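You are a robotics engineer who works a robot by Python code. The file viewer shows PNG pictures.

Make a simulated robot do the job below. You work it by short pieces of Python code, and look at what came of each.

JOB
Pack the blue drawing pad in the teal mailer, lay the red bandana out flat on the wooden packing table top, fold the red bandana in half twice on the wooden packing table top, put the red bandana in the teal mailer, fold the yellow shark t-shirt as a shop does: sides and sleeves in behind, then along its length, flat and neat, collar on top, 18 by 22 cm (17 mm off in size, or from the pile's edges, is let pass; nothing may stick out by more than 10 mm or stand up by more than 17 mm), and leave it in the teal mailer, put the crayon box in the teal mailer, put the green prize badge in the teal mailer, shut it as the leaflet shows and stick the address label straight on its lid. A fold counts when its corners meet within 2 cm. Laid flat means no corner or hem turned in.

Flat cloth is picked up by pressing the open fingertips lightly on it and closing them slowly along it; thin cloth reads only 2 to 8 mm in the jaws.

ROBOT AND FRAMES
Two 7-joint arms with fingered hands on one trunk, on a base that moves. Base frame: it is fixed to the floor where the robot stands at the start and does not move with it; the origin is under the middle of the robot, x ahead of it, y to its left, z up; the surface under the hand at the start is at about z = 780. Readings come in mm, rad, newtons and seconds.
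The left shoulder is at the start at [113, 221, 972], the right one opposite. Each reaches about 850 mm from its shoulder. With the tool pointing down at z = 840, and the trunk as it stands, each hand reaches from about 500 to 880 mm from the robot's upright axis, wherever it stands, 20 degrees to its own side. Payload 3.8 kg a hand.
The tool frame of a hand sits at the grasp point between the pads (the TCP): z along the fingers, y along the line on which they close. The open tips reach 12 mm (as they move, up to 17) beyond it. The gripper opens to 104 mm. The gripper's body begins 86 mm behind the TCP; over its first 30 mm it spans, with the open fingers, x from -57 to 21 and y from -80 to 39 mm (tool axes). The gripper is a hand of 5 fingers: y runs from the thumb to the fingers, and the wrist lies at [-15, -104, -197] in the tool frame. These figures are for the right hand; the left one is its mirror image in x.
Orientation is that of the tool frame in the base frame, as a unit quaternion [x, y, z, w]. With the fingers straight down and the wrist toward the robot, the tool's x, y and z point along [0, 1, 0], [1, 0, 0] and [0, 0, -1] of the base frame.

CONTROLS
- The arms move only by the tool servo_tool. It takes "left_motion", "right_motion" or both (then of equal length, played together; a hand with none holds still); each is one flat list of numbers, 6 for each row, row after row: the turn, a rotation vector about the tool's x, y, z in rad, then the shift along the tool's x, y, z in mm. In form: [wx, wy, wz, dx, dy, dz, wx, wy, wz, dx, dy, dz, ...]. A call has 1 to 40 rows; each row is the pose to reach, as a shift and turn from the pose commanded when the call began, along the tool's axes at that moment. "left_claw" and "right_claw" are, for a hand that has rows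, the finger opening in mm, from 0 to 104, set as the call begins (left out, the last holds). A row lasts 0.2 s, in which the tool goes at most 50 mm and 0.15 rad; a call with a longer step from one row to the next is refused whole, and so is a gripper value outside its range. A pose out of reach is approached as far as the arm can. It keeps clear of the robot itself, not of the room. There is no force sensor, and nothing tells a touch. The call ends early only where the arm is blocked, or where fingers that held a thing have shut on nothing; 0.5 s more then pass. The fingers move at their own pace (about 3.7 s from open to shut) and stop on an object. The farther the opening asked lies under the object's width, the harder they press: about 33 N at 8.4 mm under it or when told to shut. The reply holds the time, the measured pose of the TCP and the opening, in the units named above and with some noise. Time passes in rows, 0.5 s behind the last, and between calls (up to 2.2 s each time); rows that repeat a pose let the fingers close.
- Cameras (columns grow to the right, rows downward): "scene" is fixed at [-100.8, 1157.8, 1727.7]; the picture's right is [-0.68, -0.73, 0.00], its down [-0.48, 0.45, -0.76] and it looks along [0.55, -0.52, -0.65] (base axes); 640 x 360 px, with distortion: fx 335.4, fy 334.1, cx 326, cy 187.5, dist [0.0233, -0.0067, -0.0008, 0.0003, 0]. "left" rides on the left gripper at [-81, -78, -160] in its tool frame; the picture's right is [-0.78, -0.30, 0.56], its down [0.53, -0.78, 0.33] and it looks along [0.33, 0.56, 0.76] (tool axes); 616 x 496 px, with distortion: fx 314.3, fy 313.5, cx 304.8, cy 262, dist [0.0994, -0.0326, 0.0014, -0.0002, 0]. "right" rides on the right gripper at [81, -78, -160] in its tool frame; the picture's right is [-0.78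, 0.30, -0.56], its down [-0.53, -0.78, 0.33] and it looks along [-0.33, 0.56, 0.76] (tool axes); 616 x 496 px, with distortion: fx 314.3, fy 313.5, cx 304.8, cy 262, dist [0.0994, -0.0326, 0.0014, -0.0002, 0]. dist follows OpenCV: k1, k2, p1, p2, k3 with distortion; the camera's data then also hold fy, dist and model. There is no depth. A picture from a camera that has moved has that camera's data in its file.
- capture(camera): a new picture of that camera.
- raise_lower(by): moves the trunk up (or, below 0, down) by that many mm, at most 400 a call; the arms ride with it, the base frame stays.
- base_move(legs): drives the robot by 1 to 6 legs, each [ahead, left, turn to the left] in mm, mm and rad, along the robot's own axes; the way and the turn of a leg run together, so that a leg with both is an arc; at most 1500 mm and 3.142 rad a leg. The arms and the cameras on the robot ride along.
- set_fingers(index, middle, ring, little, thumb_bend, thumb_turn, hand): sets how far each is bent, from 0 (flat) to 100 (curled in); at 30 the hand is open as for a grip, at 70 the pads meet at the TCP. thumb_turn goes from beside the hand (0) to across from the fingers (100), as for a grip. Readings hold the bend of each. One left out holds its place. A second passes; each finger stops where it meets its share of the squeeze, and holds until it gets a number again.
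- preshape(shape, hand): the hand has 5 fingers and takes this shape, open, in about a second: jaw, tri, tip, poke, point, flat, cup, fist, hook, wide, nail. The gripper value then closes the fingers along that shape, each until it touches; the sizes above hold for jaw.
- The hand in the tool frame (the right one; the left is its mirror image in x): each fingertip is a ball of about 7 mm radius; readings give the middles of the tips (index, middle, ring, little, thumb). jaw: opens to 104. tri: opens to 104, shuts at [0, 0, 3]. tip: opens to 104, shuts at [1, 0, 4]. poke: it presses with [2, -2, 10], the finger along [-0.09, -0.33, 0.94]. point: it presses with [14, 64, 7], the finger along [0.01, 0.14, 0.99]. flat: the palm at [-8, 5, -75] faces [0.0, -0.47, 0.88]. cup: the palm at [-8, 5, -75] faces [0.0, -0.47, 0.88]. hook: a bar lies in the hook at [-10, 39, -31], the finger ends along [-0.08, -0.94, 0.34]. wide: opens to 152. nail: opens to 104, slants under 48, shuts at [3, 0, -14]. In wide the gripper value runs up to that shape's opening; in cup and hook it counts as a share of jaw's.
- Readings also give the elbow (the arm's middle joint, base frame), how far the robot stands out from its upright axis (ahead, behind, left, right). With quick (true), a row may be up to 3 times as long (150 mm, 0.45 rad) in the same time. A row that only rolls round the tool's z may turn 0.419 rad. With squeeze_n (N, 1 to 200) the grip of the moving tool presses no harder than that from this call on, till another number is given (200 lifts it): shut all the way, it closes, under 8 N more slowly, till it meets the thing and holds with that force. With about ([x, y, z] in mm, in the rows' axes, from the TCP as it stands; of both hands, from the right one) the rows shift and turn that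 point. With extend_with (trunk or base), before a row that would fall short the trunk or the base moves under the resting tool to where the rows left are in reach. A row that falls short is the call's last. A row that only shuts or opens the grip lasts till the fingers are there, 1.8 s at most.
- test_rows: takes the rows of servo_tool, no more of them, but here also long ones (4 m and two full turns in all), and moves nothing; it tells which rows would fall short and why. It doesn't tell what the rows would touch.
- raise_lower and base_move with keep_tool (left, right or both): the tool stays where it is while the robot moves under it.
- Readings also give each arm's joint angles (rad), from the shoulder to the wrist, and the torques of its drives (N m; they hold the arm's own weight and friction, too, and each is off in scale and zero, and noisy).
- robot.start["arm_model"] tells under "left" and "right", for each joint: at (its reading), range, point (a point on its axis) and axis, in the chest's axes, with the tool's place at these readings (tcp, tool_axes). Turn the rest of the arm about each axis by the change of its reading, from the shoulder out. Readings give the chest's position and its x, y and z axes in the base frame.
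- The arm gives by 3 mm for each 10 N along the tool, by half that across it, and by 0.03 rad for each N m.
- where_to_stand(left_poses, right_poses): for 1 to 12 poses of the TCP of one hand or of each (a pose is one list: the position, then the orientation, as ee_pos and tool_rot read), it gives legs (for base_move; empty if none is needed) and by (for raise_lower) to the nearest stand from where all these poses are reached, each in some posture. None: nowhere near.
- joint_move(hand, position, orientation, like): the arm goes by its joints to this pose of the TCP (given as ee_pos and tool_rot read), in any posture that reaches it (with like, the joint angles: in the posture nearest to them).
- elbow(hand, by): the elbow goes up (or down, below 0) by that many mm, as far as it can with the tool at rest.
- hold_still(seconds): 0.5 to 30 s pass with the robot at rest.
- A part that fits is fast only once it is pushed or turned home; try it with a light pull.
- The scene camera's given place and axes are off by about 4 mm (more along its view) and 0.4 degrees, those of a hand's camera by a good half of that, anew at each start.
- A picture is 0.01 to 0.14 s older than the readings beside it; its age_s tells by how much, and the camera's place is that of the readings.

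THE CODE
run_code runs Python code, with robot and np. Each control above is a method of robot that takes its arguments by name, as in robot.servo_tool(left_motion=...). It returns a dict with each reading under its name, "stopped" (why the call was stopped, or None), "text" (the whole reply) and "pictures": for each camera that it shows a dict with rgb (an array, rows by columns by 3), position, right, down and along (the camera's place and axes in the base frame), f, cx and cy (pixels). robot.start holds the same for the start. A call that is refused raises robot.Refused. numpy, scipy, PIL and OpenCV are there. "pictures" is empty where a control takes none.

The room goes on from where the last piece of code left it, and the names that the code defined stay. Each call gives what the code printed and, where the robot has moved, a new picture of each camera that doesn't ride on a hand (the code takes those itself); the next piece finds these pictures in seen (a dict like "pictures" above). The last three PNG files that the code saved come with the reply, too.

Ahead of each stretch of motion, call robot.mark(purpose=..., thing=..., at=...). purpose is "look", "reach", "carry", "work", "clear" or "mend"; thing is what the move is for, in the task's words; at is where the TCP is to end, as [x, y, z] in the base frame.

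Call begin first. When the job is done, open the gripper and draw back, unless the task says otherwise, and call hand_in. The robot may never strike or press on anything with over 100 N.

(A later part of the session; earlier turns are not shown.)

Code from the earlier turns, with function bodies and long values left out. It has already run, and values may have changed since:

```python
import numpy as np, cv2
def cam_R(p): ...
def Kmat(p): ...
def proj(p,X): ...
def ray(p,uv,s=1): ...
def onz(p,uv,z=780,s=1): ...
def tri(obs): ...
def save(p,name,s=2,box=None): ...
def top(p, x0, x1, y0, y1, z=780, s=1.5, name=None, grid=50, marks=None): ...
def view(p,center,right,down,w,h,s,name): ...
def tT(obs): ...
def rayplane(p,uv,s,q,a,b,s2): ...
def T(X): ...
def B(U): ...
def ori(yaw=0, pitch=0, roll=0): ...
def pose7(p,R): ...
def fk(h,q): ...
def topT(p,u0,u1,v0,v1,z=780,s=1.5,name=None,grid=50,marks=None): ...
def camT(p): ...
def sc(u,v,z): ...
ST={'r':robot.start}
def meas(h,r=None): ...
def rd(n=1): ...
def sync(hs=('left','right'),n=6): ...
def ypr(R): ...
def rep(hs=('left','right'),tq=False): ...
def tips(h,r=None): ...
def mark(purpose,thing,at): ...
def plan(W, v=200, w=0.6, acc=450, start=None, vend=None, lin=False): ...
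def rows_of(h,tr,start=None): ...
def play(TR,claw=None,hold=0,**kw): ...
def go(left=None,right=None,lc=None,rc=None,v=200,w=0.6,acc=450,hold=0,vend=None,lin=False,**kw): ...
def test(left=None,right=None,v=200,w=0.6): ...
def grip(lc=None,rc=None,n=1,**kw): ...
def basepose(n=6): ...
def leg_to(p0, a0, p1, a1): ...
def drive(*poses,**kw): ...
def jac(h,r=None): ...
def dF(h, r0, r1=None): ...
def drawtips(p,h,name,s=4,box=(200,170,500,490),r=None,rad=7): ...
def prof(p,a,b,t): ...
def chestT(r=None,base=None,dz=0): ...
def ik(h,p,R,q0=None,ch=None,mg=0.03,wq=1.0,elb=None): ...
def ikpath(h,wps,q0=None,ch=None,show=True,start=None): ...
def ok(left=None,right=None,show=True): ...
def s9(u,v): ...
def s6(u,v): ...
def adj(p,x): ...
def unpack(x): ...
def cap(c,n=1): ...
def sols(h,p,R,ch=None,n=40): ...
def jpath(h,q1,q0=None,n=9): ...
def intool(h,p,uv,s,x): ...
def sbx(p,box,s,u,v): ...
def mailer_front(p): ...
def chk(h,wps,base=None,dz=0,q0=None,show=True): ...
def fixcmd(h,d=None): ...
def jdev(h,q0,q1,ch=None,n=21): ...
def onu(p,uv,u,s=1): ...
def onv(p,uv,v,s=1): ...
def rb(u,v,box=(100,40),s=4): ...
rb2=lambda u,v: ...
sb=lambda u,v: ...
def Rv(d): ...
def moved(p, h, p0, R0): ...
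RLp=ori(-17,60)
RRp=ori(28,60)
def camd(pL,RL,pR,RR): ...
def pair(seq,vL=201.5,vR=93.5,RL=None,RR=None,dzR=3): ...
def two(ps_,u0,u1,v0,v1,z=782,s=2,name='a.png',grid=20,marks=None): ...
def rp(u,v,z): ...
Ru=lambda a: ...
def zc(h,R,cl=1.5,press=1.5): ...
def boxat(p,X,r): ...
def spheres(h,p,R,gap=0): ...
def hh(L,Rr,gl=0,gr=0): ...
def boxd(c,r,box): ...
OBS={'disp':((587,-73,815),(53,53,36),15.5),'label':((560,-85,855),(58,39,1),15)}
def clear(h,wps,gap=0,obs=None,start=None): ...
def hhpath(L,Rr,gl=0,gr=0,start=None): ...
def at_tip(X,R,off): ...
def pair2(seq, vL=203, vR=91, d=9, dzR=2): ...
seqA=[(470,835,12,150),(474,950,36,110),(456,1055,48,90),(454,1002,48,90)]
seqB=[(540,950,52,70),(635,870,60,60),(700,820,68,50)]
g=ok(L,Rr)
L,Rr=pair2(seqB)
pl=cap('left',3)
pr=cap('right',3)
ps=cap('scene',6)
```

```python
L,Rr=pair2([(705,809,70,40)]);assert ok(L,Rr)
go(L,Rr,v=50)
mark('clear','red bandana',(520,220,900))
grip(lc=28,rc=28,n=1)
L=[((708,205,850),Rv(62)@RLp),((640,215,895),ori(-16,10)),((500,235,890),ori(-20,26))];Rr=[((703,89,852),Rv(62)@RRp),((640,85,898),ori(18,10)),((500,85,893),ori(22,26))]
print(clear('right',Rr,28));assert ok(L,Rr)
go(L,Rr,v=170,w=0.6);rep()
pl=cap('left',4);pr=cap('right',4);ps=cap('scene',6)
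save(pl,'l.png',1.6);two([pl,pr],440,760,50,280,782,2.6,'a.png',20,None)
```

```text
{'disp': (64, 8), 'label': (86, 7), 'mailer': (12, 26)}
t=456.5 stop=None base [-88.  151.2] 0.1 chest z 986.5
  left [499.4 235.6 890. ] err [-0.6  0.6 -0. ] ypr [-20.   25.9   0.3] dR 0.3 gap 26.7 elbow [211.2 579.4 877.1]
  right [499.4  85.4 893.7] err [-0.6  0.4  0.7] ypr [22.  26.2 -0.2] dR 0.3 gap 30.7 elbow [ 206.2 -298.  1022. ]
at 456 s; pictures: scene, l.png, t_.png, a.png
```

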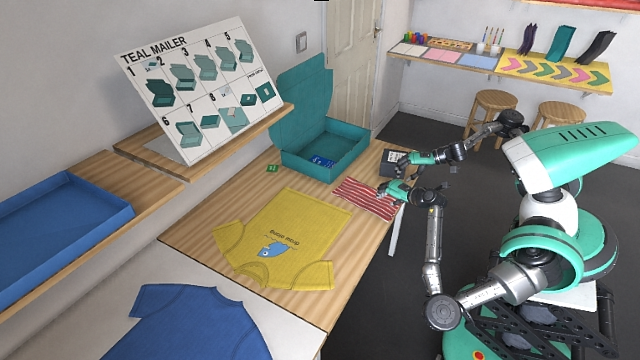

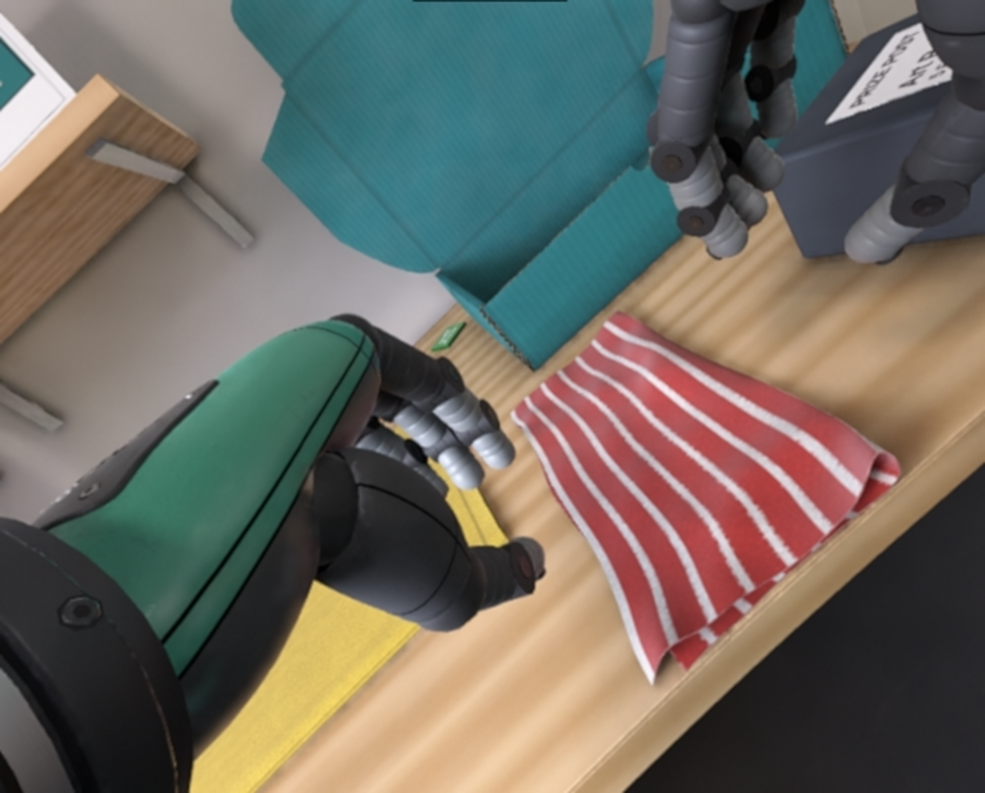

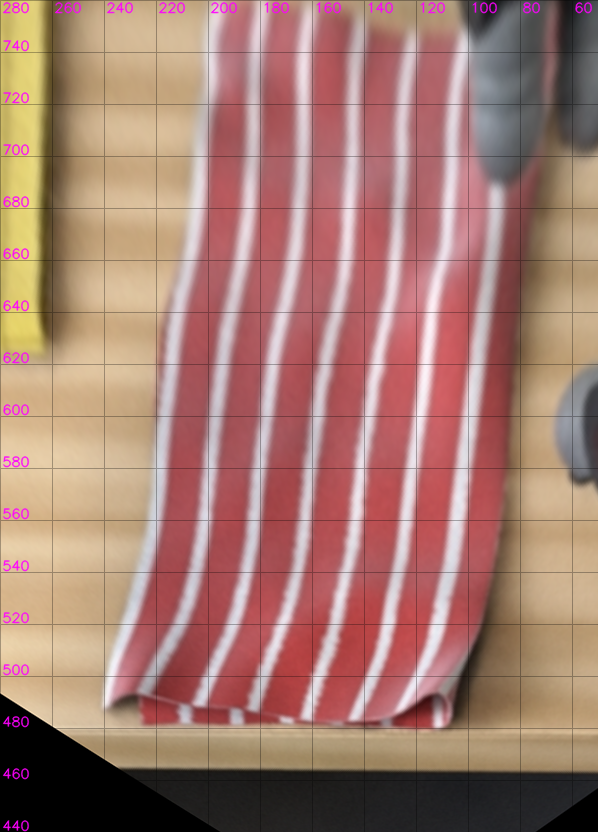

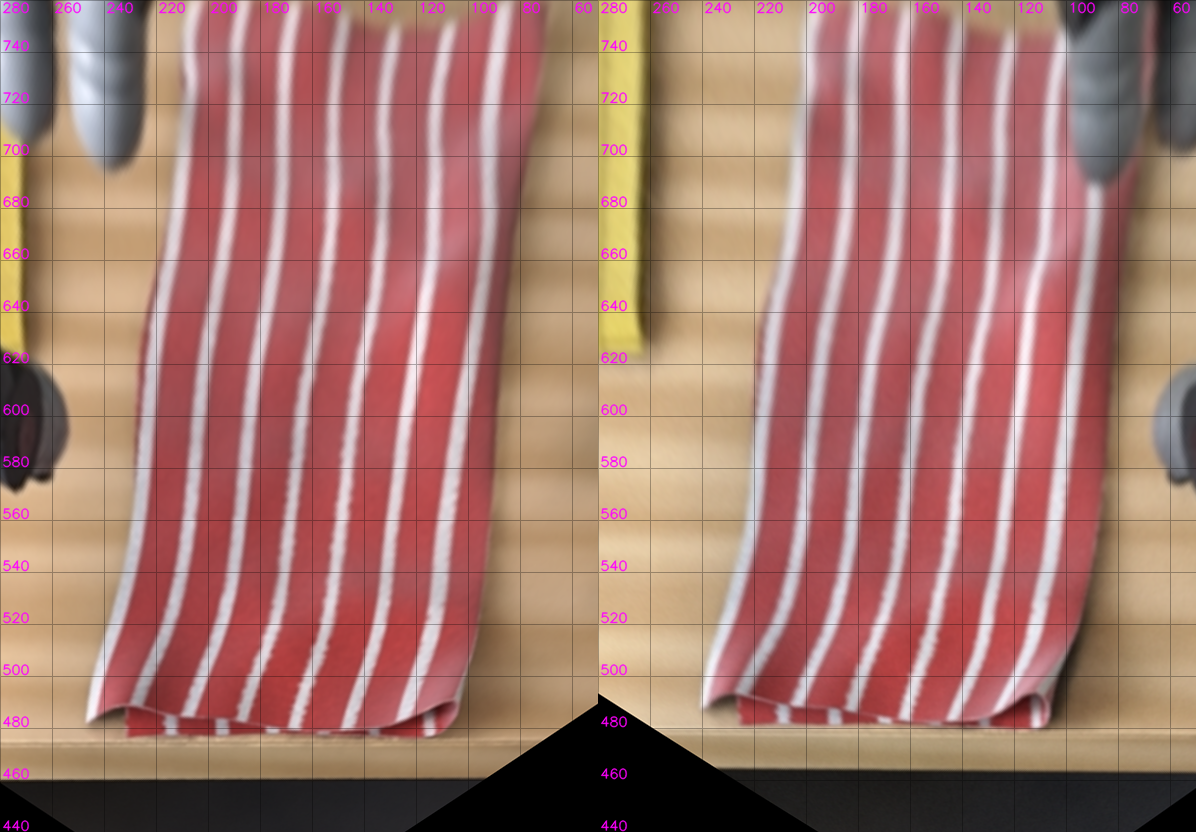

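```python
iL=(-6,30,3.5);iR=(6,30,3.5)
pL=at_tip((499,243,0),RLp,iL);pL[2]=759.8
pR=at_tip((498,150,0),RRp,iR);pR[2]=761.2
print(pL,pR)
mark('mend','red bandana',pL)
L=[((462,pL[1]+2,835),ori(-18,52)),((460,pL[1]+4,790),RLp),((470,pL[1]+2,774),RLp),(pL+[0,0,12],RLp)]
Rr=[((462,110,838),ori(27,52)),((460,pR[1]-6,792),RRp),((470,pR[1]-3,777),RRp),(pR+[0,0,13],RRp)]
print(hhpath(L,Rr,46,46));assert ok(L,Rr)
go(L,Rr,lc=46,rc=46,v=120,w=0.6);rep();r0=ST['r']
go([(pL,RLp)],None,v=30);rep(['left']);print(dF('left',r0),tips('left'))
pl=cap('left',2);pr=cap('right',2)
save(pl,'l.png',3,(230,130,560,450));save(pr,'r.png',3,(60,130,390,450))
```

```text
[483.5 254.  759.8] [484.9 136.2 761.2]
(52.1, (0, 0))
t=458.8 stop=None base [-88.  151.2] 0.1 chest z 986.2
  left [483.2 255.  772.7] err [-0.3  1.   0.9] ypr [-17.1  60.3   0.2] dR 0.4 gap 44.4 elbow [ 77.7 598.6 793.1]
  right [484.5 136.8 775.1] err [-0.4  0.5  0.9] ypr [27.9 60.1  0.3] dR 0.3 gap 47.0 elbow [ 214.6 -281.7  890.9]
t=459.7 stop=None base [-88.  151.2] 0.1 chest z 986.2
  left [483.4 254.4 761. ] err [-0.1  0.4  1.2] ypr [-17.1  60.3   0.1] dR 0.4 gap 44.8 elbow [ 74.6 595.4 787.1]
[-1.1  1.8  1.7] [[499.1 242.3 785.2]
 [504.6 259.1 785.8]
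 [507.1 276.8 787.6]
 [501.8 294.4 795.9]
 [470.9 257.8 732.1]]
at 460 s; pictures: scene, l.png, r.png
```

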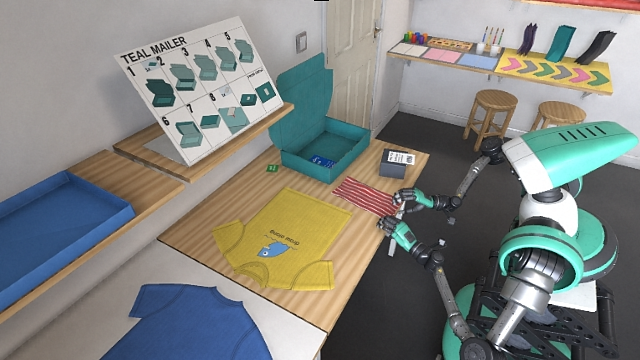

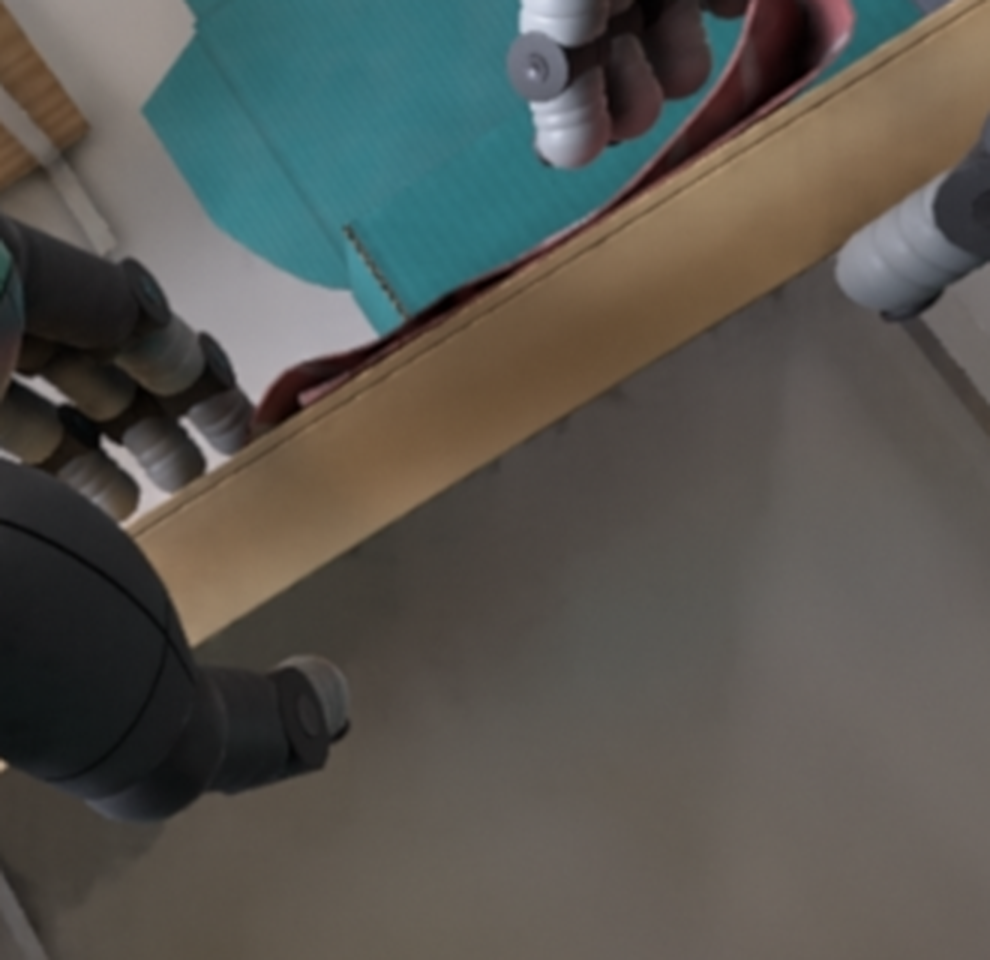

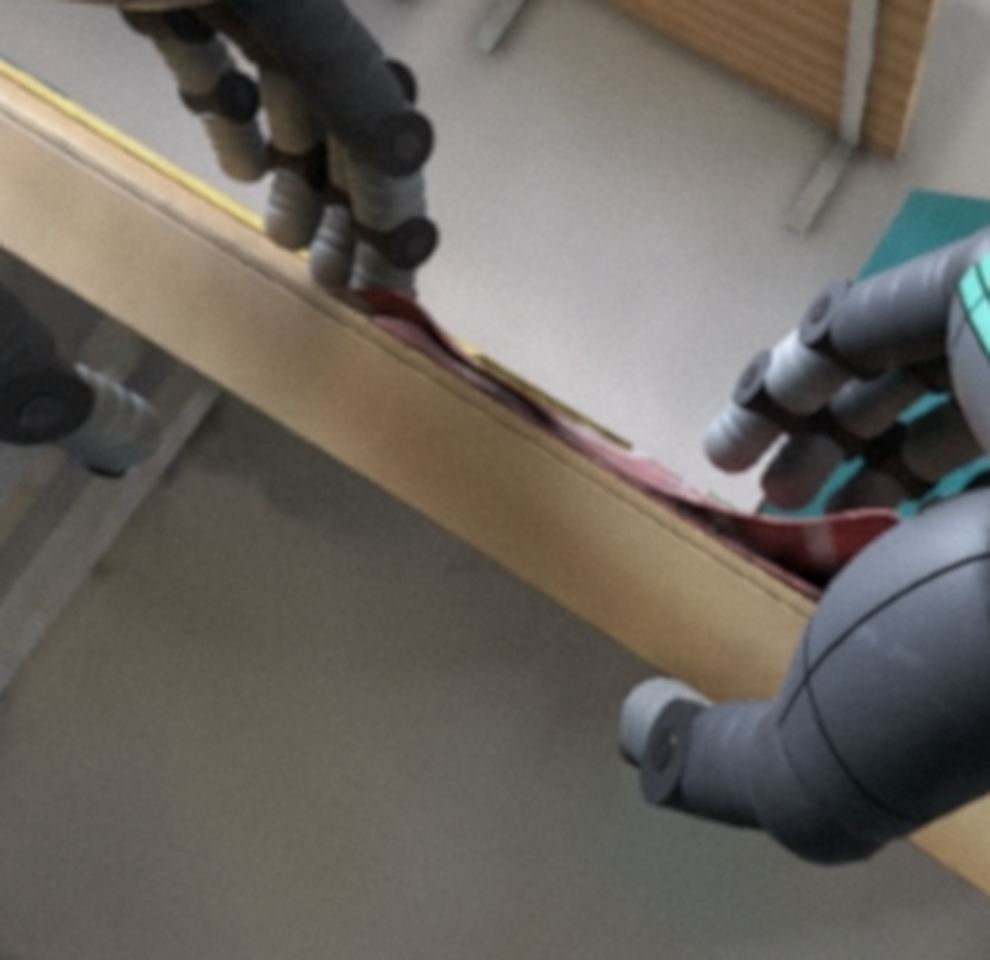

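```python
mark('mend','red bandana',pL+[0,-16,-1.5])
go([(pL+[0,-1,-1.2],RLp),(pL+[0,-16,-1.5],RLp)],None,v=20,lin=True);rep(['left'])
pl=cap('left',2);pr=cap('right',2)
save(pl,'l.png',3,(230,100,560,400));save(pr,'r.png',3,(60,130,390,450))
```

```text
t=461.0 stop=None base [-88.  151.3] 0.1 chest z 986.2
  left [483.4 239.2 760. ] err [-0.1  1.1  1.7] ypr [-17.1  60.6   0.1] dR 0.6 gap 45.8 elbow [ 79.2 583.7 774.9]
at 461 s; pictures: scene, l.png, r.png
```

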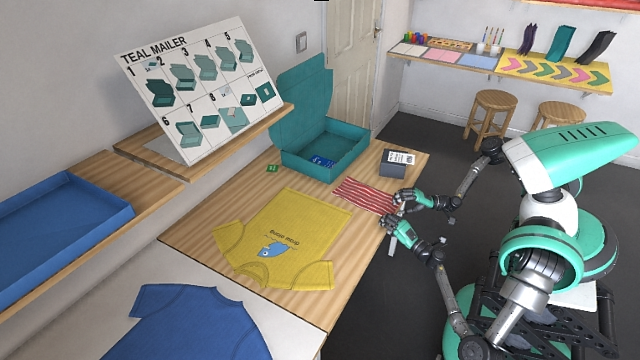

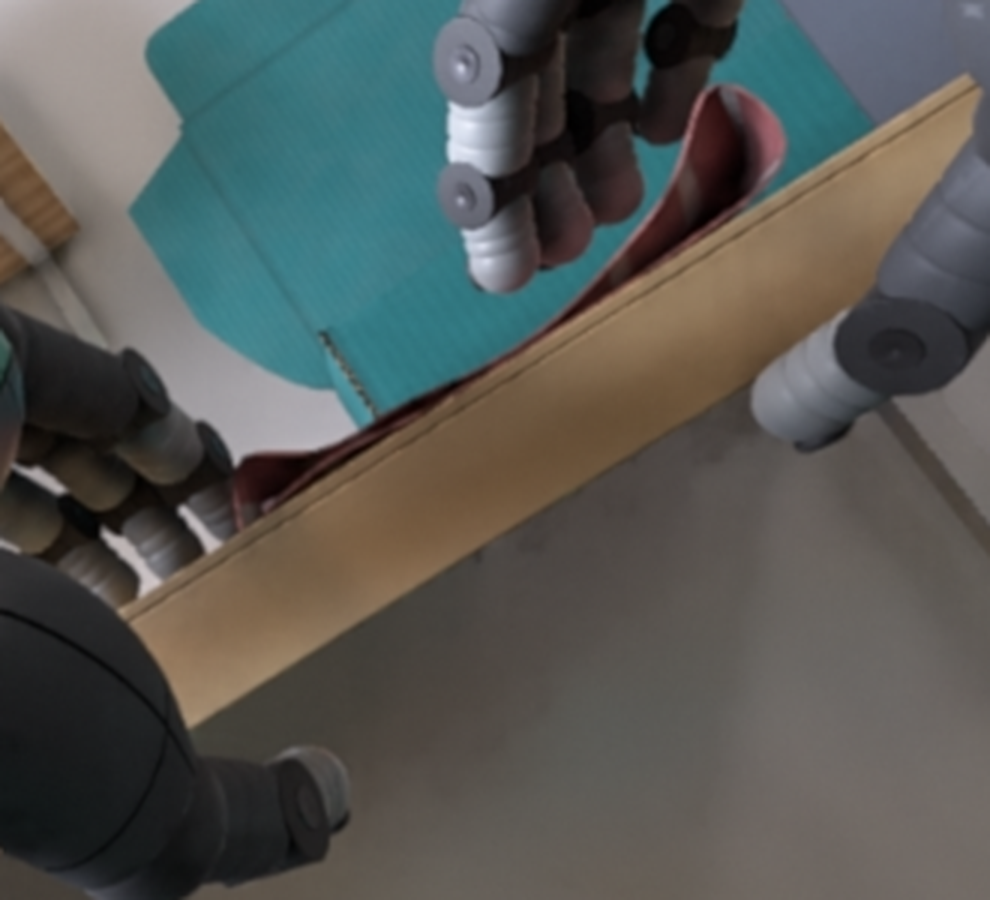

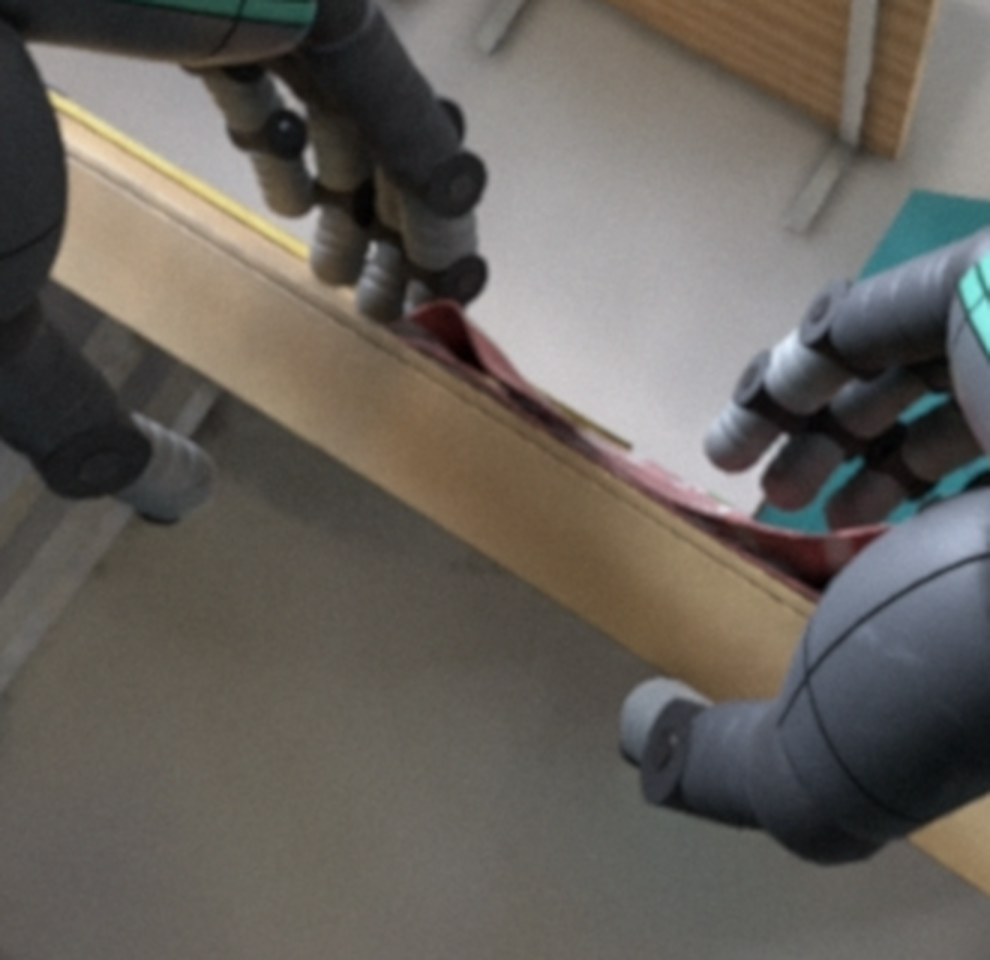

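```python
pL1=pL+[0,-16,-1.5];pR1=pR+[0,8,-1]
mark('mend','red bandana',pL1+[-25,0,0])
go(None,[(pR1+[0,0,10],RRp),(pR1,RRp)],v=35);rep(['right'])
go([(pL1+[-25,0,0],RLp)],[(pR1+[-25,0,0],RRp)],v=35,lin=True);rep()
L=[(pL1+[-25,-3,12],RLp),((470,219,777),RLp)];Rr=[(pR1+[-27,-3,14],RRp),((435,118,790),RRp)]
go(L,Rr,v=50)
pl=cap('left',3);pr=cap('right',3)
save(pl,'l.png',3,(230,100,590,420));save(pr,'r.png',3,(60,130,390,450))
```

```text
t=462.4 stop=None base [-88.  151.2] 0.1 chest z 987.1
  right [483.8 144.  762.2] err [-1.1 -0.2  2. ] ypr [27.9 60.2  0.2] dR 0.4 gap 48.0 elbow [ 220.4 -272.9  886.2]
t=463.7 stop=None base [-88.  151.2] 0.1 chest z 986.6
  left [458.8 238.9 760.5] err [0.2 0.9 2.2] ypr [-17.1  60.6   0.1] dR 0.6 gap 44.9 elbow [ 67.4 592.6 782.9]
  right [459.8 144.4 762.9] err [-0.1  0.2  2.7] ypr [27.8 60.3  0.2] dR 0.4 gap 45.9 elbow [ 213.7 -277.9  882. ]
at 465 s; pictures: scene, l.png, r.png
```

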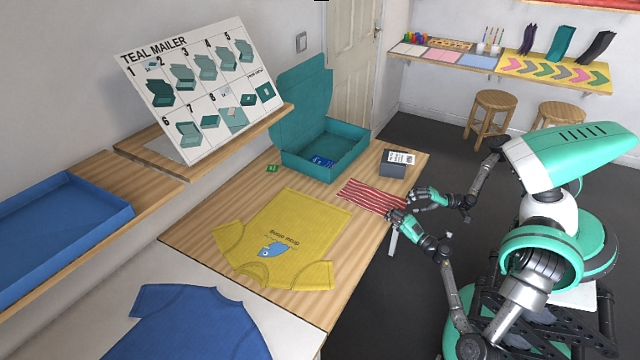

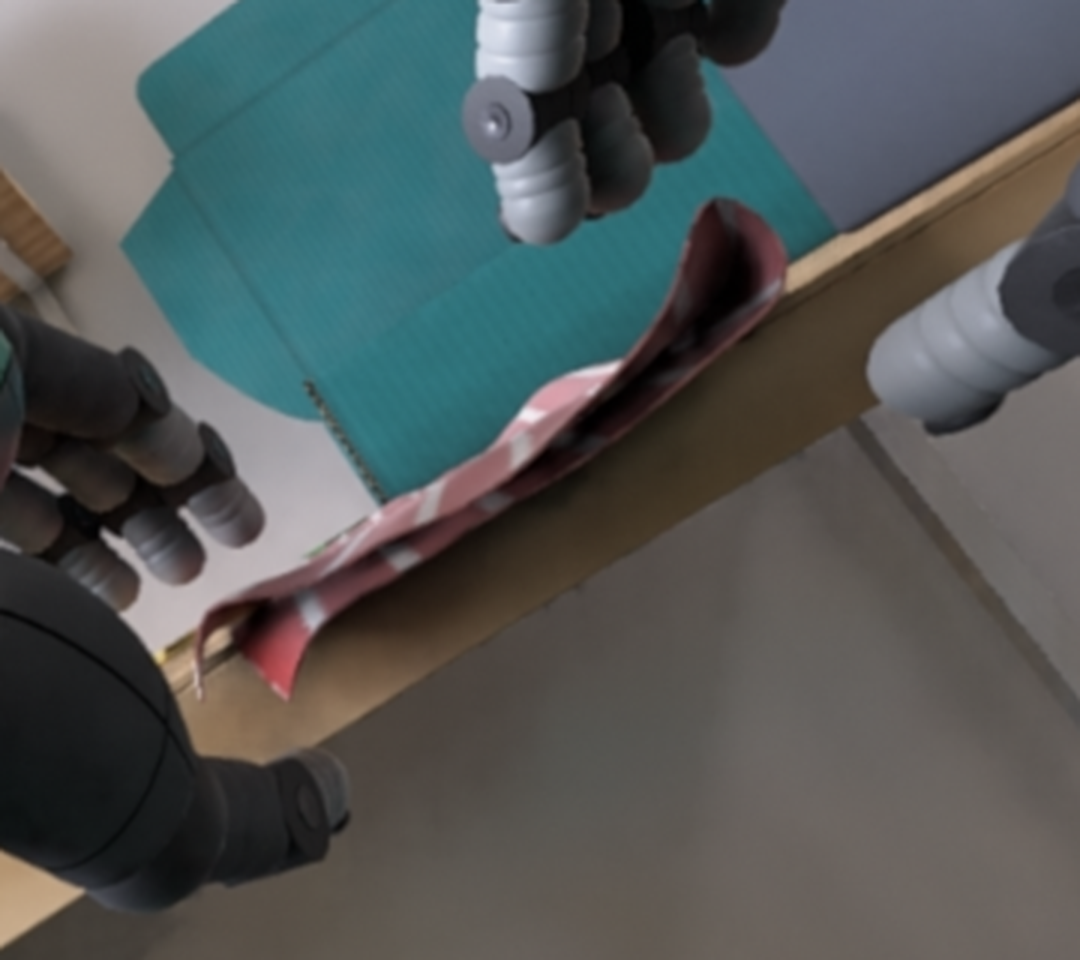

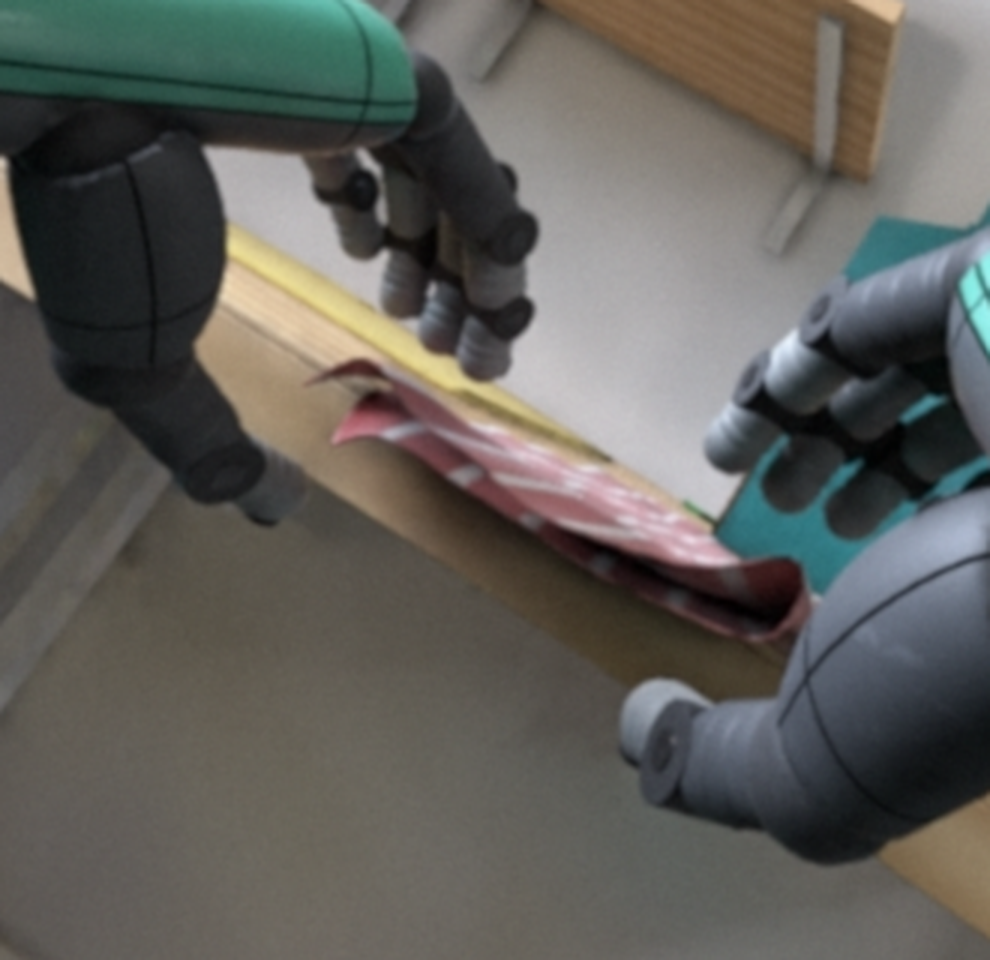

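```python
def tl(a,b,ol=(230,100),orr=(60,130),s=3): return tT([(pl,rb(*a,ol,s),1),(pr,rb(*b,orr,s),1)])
print('C',tl((200,700),(305,383)));print('D',tl((288,698),(333,441)));print('looptop',tl((720,200),(800,560)));print('top #6',tl((675,305),(735,573)));print('bot#6',tl((770,295),(757,637)))
print('bot#1',tl((315,625),(385,437)))
for q in [(200,700),(288,698),(720,200),(785,270),(745,328),(675,305),(640,350)]: print(q,onu(pl,rb(*q,(230,100),3),455,1))
for q in [(800,560),(810,600),(765,640),(735,573),(680,565),(680,605)]: print(q,onu(pr,rb(*q,(60,130),3),455,1))
rep();print(tips('left'),tips('right'))
```

```text
C (array([475.1, 235.6, 772.1]), [2.5, 2.5])
D (array([473.3, 219.6, 763.6]), [1.9, 1.9])
looptop (array([447.7, 105.7, 800.3]), [1.6, 1.6])
top #6 (array([460.4, 116.4, 789.5]), [1.3, 1.3])
bot#6 (array([454.5, 104.9, 781.4]), [1.8, 1.8])
bot#1 (array([466.1, 206.2, 772.9]), [2.6, 2.6])
(200, 700) [455.  232.2 775.9]
(288, 698) [455.  217.8 767.5]
(720, 200) [455.  102.1 802.4]
(785, 270) [455.  100.4 785.4]
(745, 328) [455.  111.7 780.4]
(675, 305) [455.  119.  790.6]
(640, 350) [455.  128.5 787.1]
(800, 560) [455.  105.3 798.6]
(810, 600) [455.   99.  792.5]
(765, 640) [455.  102.8 780. ]
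(735, 573) [455.  116.  788.5]
(680, 565) [455.  127.3 783.5]
(680, 605) [455.  122.6 776.2]
t=465.3 stop=None base [-88.  151.2] 0.1 chest z 986.7
  left [469.8 220.4 777.2] err [-0.2  1.4  0.2] ypr [-17.1  60.3   0.1] dR 0.4 gap 45.6 elbow [ 84.7 577.5 770.9]
  right [434.3 117.7 790.5] err [-0.7 -0.3  0.5] ypr [27.9 59.9  0.2] dR 0.2 gap 47.2 elbow [ 185.4 -306.9  901.1]
[[485.4 209.3 800.7]
 [490.7 225.8 801.4]
 [493.5 242.9 803.8]
 [488.2 260.5 812.1]
 [457.2 223.8 748.3]] [[448.2 130.8 814.7]
 [456.3 116.2 815.4]
 [460.  100.9 816.6]
 [458.7  83.3 824.5]
 [422.2 111.2 760.7]]
at 465 s; pictures: none, as the robot has not moved
```

```python
mark('mend','red bandana',(463,207,787))
tR=lambda X:at_tip(X,RRp,(0,-22,3))
go([((472,206,777),RLp)],[(tR((425,99,778)),RRp)],rc=30,v=40)
go([((463,207,787),RLp)],None,lc=0,v=9,squeeze_n=10,hold=2)
go(None,[(tR((438,104,790)),RRp)],v=40);rep();print(tips('right')[4])
pl=cap('left',3);pr=cap('right',3)
save(pl,'l.png',3,(230,100,590,420));save(pr,'r.png',3,(60,130,390,450))
```

```text
t=470.2 stop=None base [-88.  151.2] 0.1 chest z 986.8
  left [462.6 207.8 788.1] err [-0.4  0.8  1.1] ypr [-17.   60.5   0.2] dR 0.5 gap 0.0 elbow [ 87.5 570.3 765. ]
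  right [444.8 108.5 811.6] err [-0.6  0.5  1. ] ypr [27.9 60.1  0.3] dR 0.3 gap 29.5 elbow [ 177.3 -315.8  913.2]
[437.4 104.6 791.2]
at 470 s; pictures: scene, l.png, r.png
```

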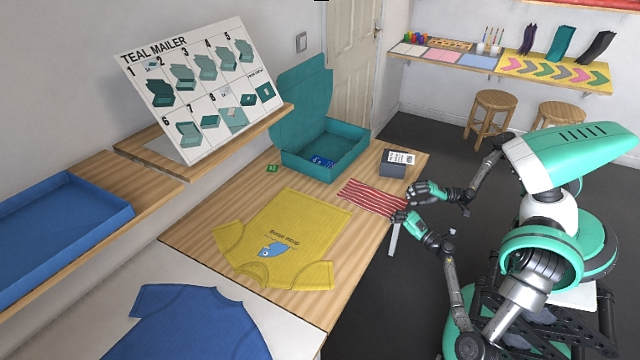

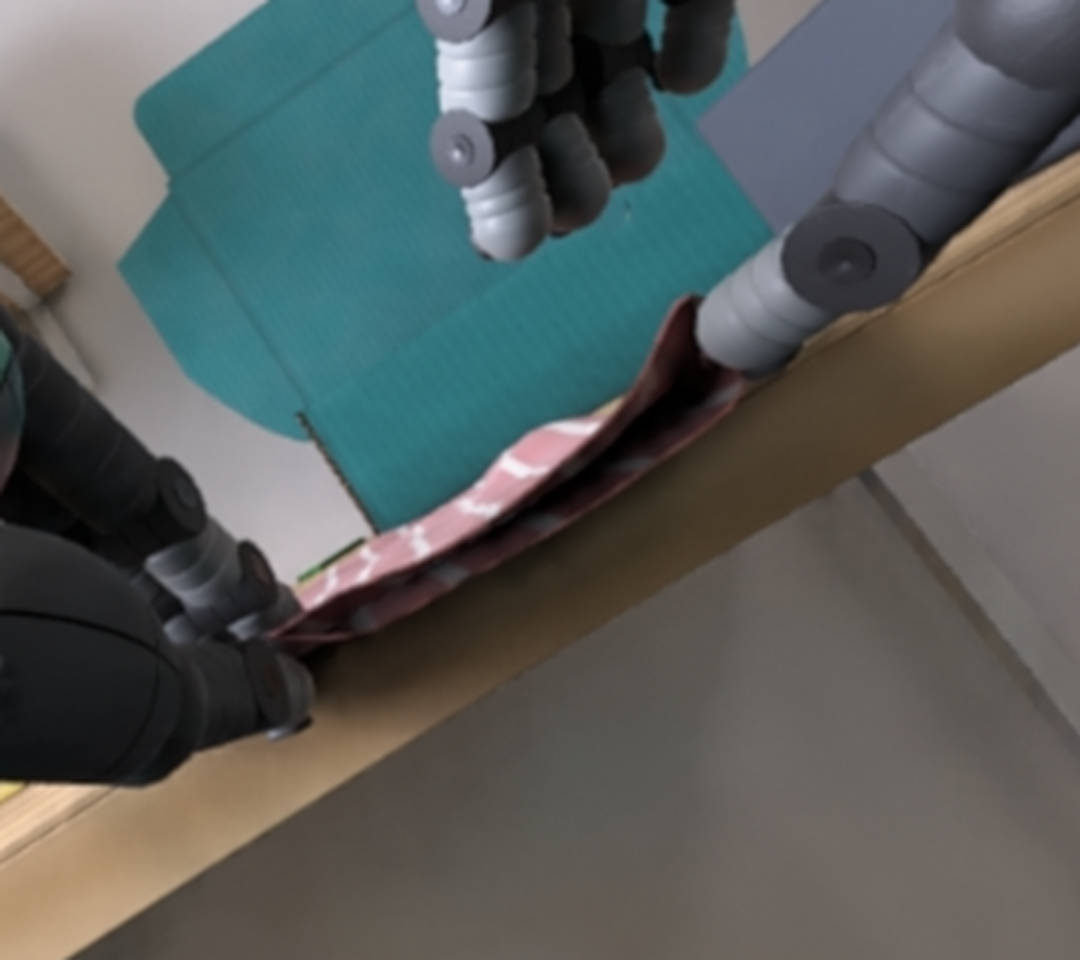

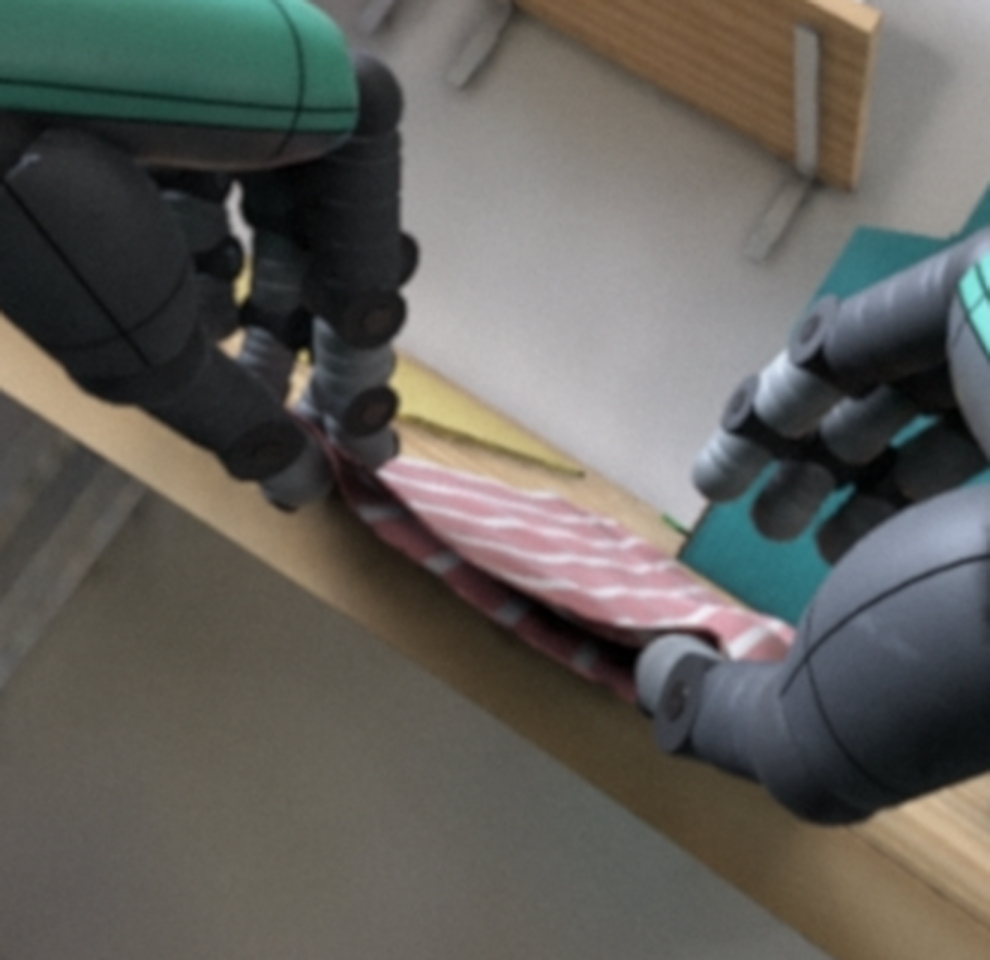

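```python
go(None,[(tR((450,108.5,789)),RRp),(tR((464,115,790)),RRp)],v=30)
pl=cap('left',2);save(pl,'a.png',3,(230,100,590,420))
go(None,[((465,116,799),RRp)],rc=0,v=12,squeeze_n=15,hold=2);rep();print(tips('right')[4])
pl=cap('left',3);pr=cap('right',3)
save(pl,'l.png',4,(270,140,560,380));save(pr,'r.png',4,(110,220,360,400))
```

```text
t=473.7 stop=None base [-88.  151.2] 0.1 chest z 986.4
  left [462.6 207.9 788.2] err [-0.4  0.9  1.2] ypr [-17.   60.5   0.2] dR 0.5 gap 0.0 elbow [ 87.5 570.3 765. ]
  right [464.5 116.5 799.7] err [-0.5  0.5  0.7] ypr [27.8 60.1  0.2] dR 0.3 gap 0.0 elbow [ 192.8 -304.1  906.9]
[465.4 116.8 793.5]
at 474 s; pictures: scene, a.png, l.png, r.png
```

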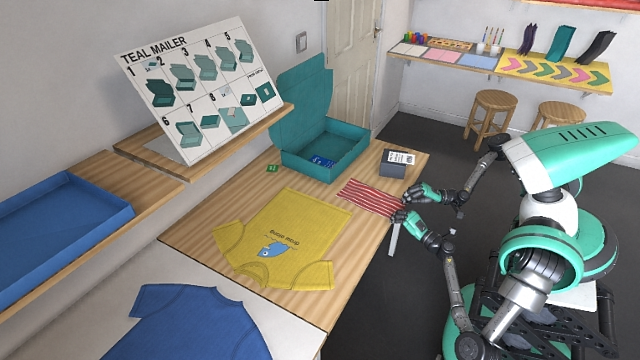

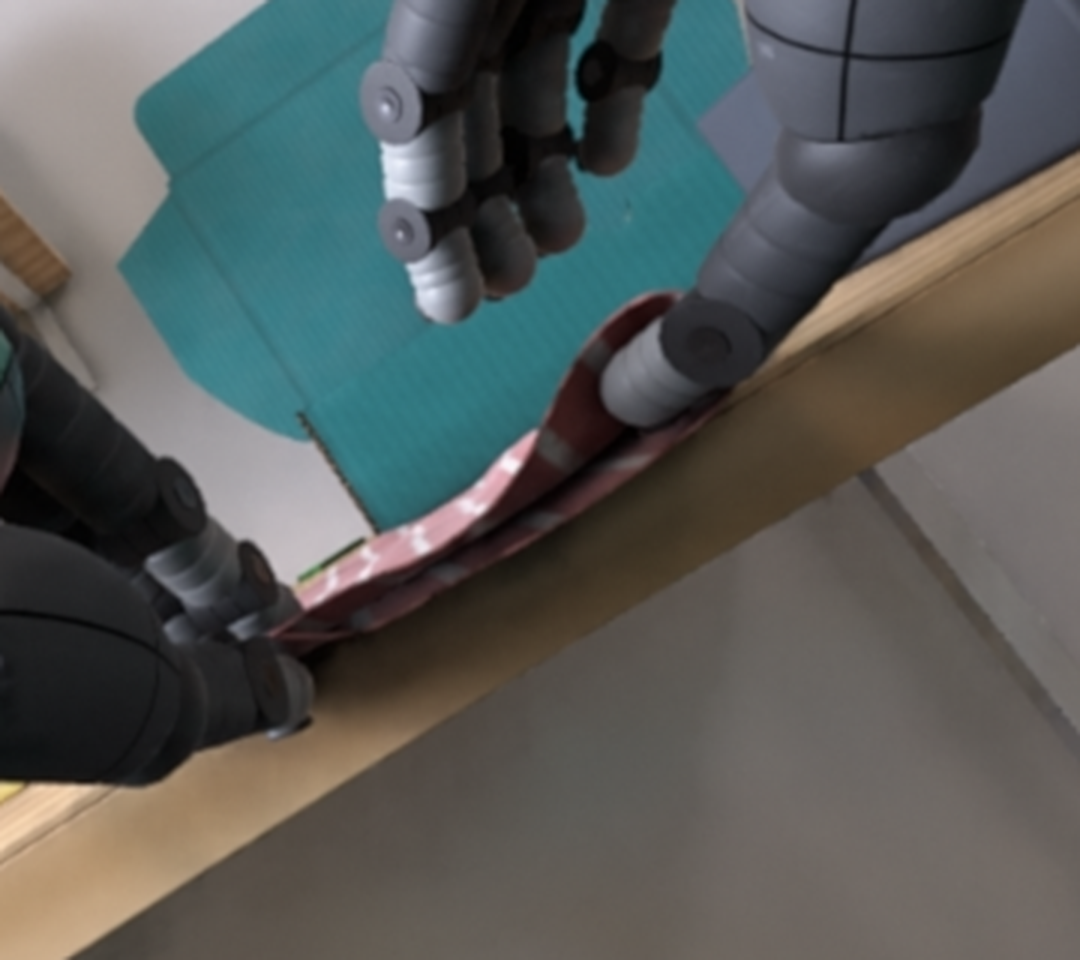

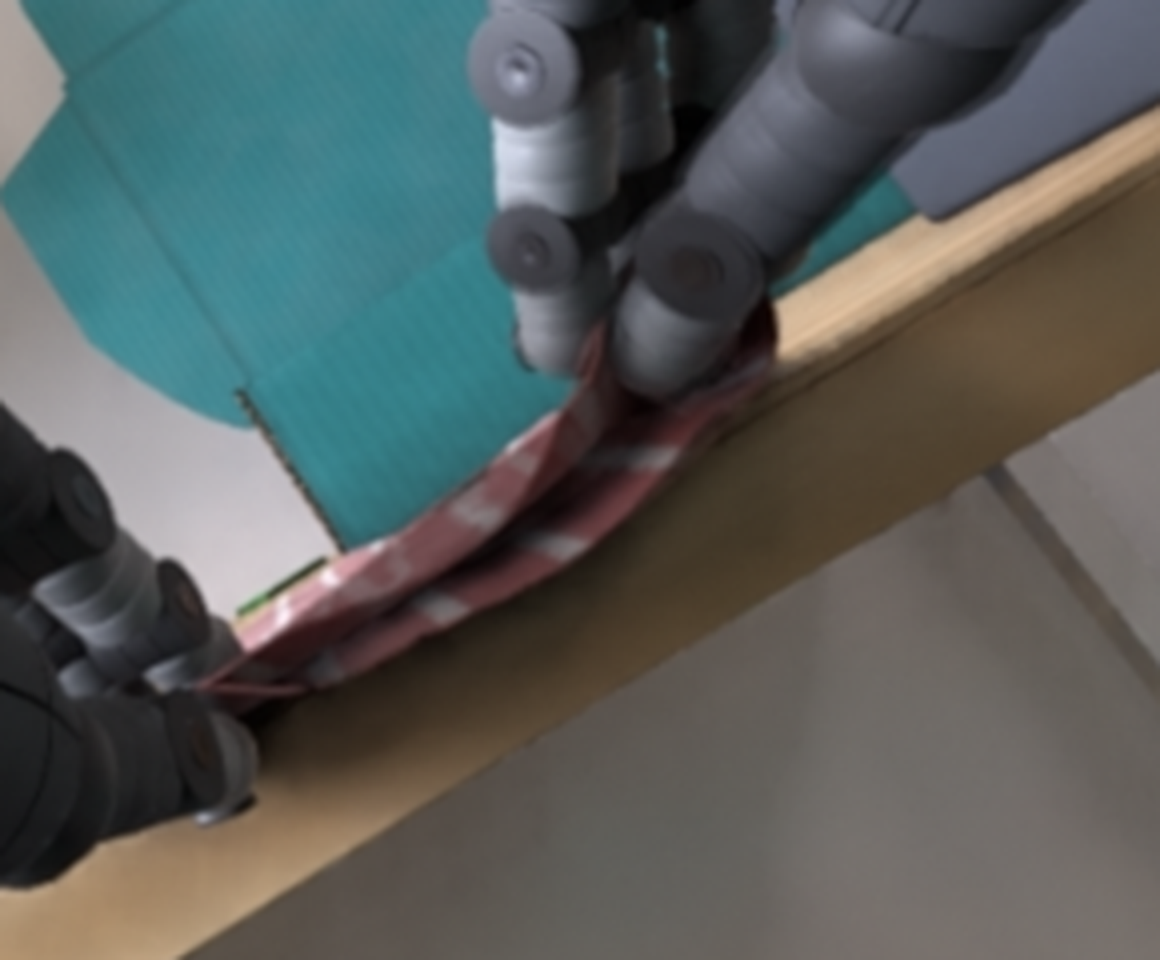

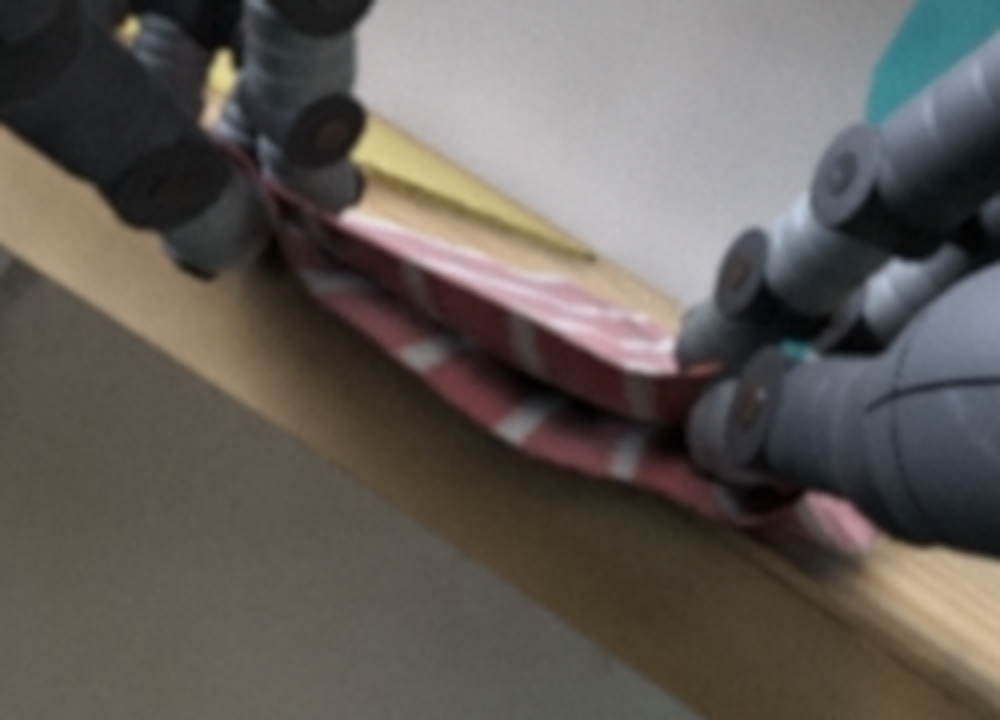

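```python
def t4(a,b): X,e=tT([(pl,rb(*a,(270,140),4),1),(pr,rb(*b,(110,220),4),1)]);return np.round(X,1),e[0]
for a,b in [((325,677),(316,290)),((450,618),(408,362)),((572,552),(508,436)),((672,462),(620,476))]: print('bot',t4(a,b))
for a,b in [((262,662),(303,212)),((378,558),(408,258)),((462,502),(515,315)),((578,402),(632,378))]: print('top',t4(a,b))
print(tips('left')[4],tT([(pl,rb(225,775,(270,140),4),1),(pr,rb(222,222,(110,220),4),1)]),tips('right')[4],tT([(pl,rb(660,350,(270,140),4),1),(pr,rb(732,425,(110,220),4),1)]))
```

```text
bot (array([467.4, 185.9, 777.4]), 2.4)
bot (array([462.4, 165.4, 776.1]), 1.7)
bot (array([459.4, 145.6, 775.5]), 1.4)
bot (array([455.4, 127.8, 779.8]), 1.0)
top (array([463.8, 193. , 785.8]), 1.3)
top (array([451. , 170.3, 790.1]), 1.4)
top (array([459.6, 154.7, 790.4]), 1.2)
top (array([453.8, 133.9, 793.2]), 1.9)
[462.8 207.5 777.8] (array([476.1, 208.8, 774.4]), [0.1, 0.1]) [465.4 116.8 793.5] (array([460.4, 118.4, 793.9]), [1.1, 1.1])
at 474 s; pictures: none, as the robot has not moved
```

```python
mark('mend','red bandana',(465,103,797))
grip(lc=0,n=1,squeeze_n=1.5)
go(None,[((465,103,797),RRp)],v=20);rep()
pl=cap('left',3);pr=cap('right',3)
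save(pl,'l.png',4,(270,140,560,380));save(pr,'r.png',4,(90,190,360,400))
```

```text
t=476.3 stop=None base [-88.  151.3] 0.1 chest z 986.4
  left [462.2 206.1 787.9] err [-0.8 -0.9  0.9] ypr [-17.3  60.5  -0. ] dR 0.6 gap 0.0 elbow [ 88.6 570.  764. ]
  right [464.7 105.1 797.2] err [-0.3  2.1  0.2] ypr [28.  60.   0.3] dR 0.3 gap 0.0 elbow [ 183.1 -311.5  909.1]
at 476 s; pictures: scene, l.png, r.png
```

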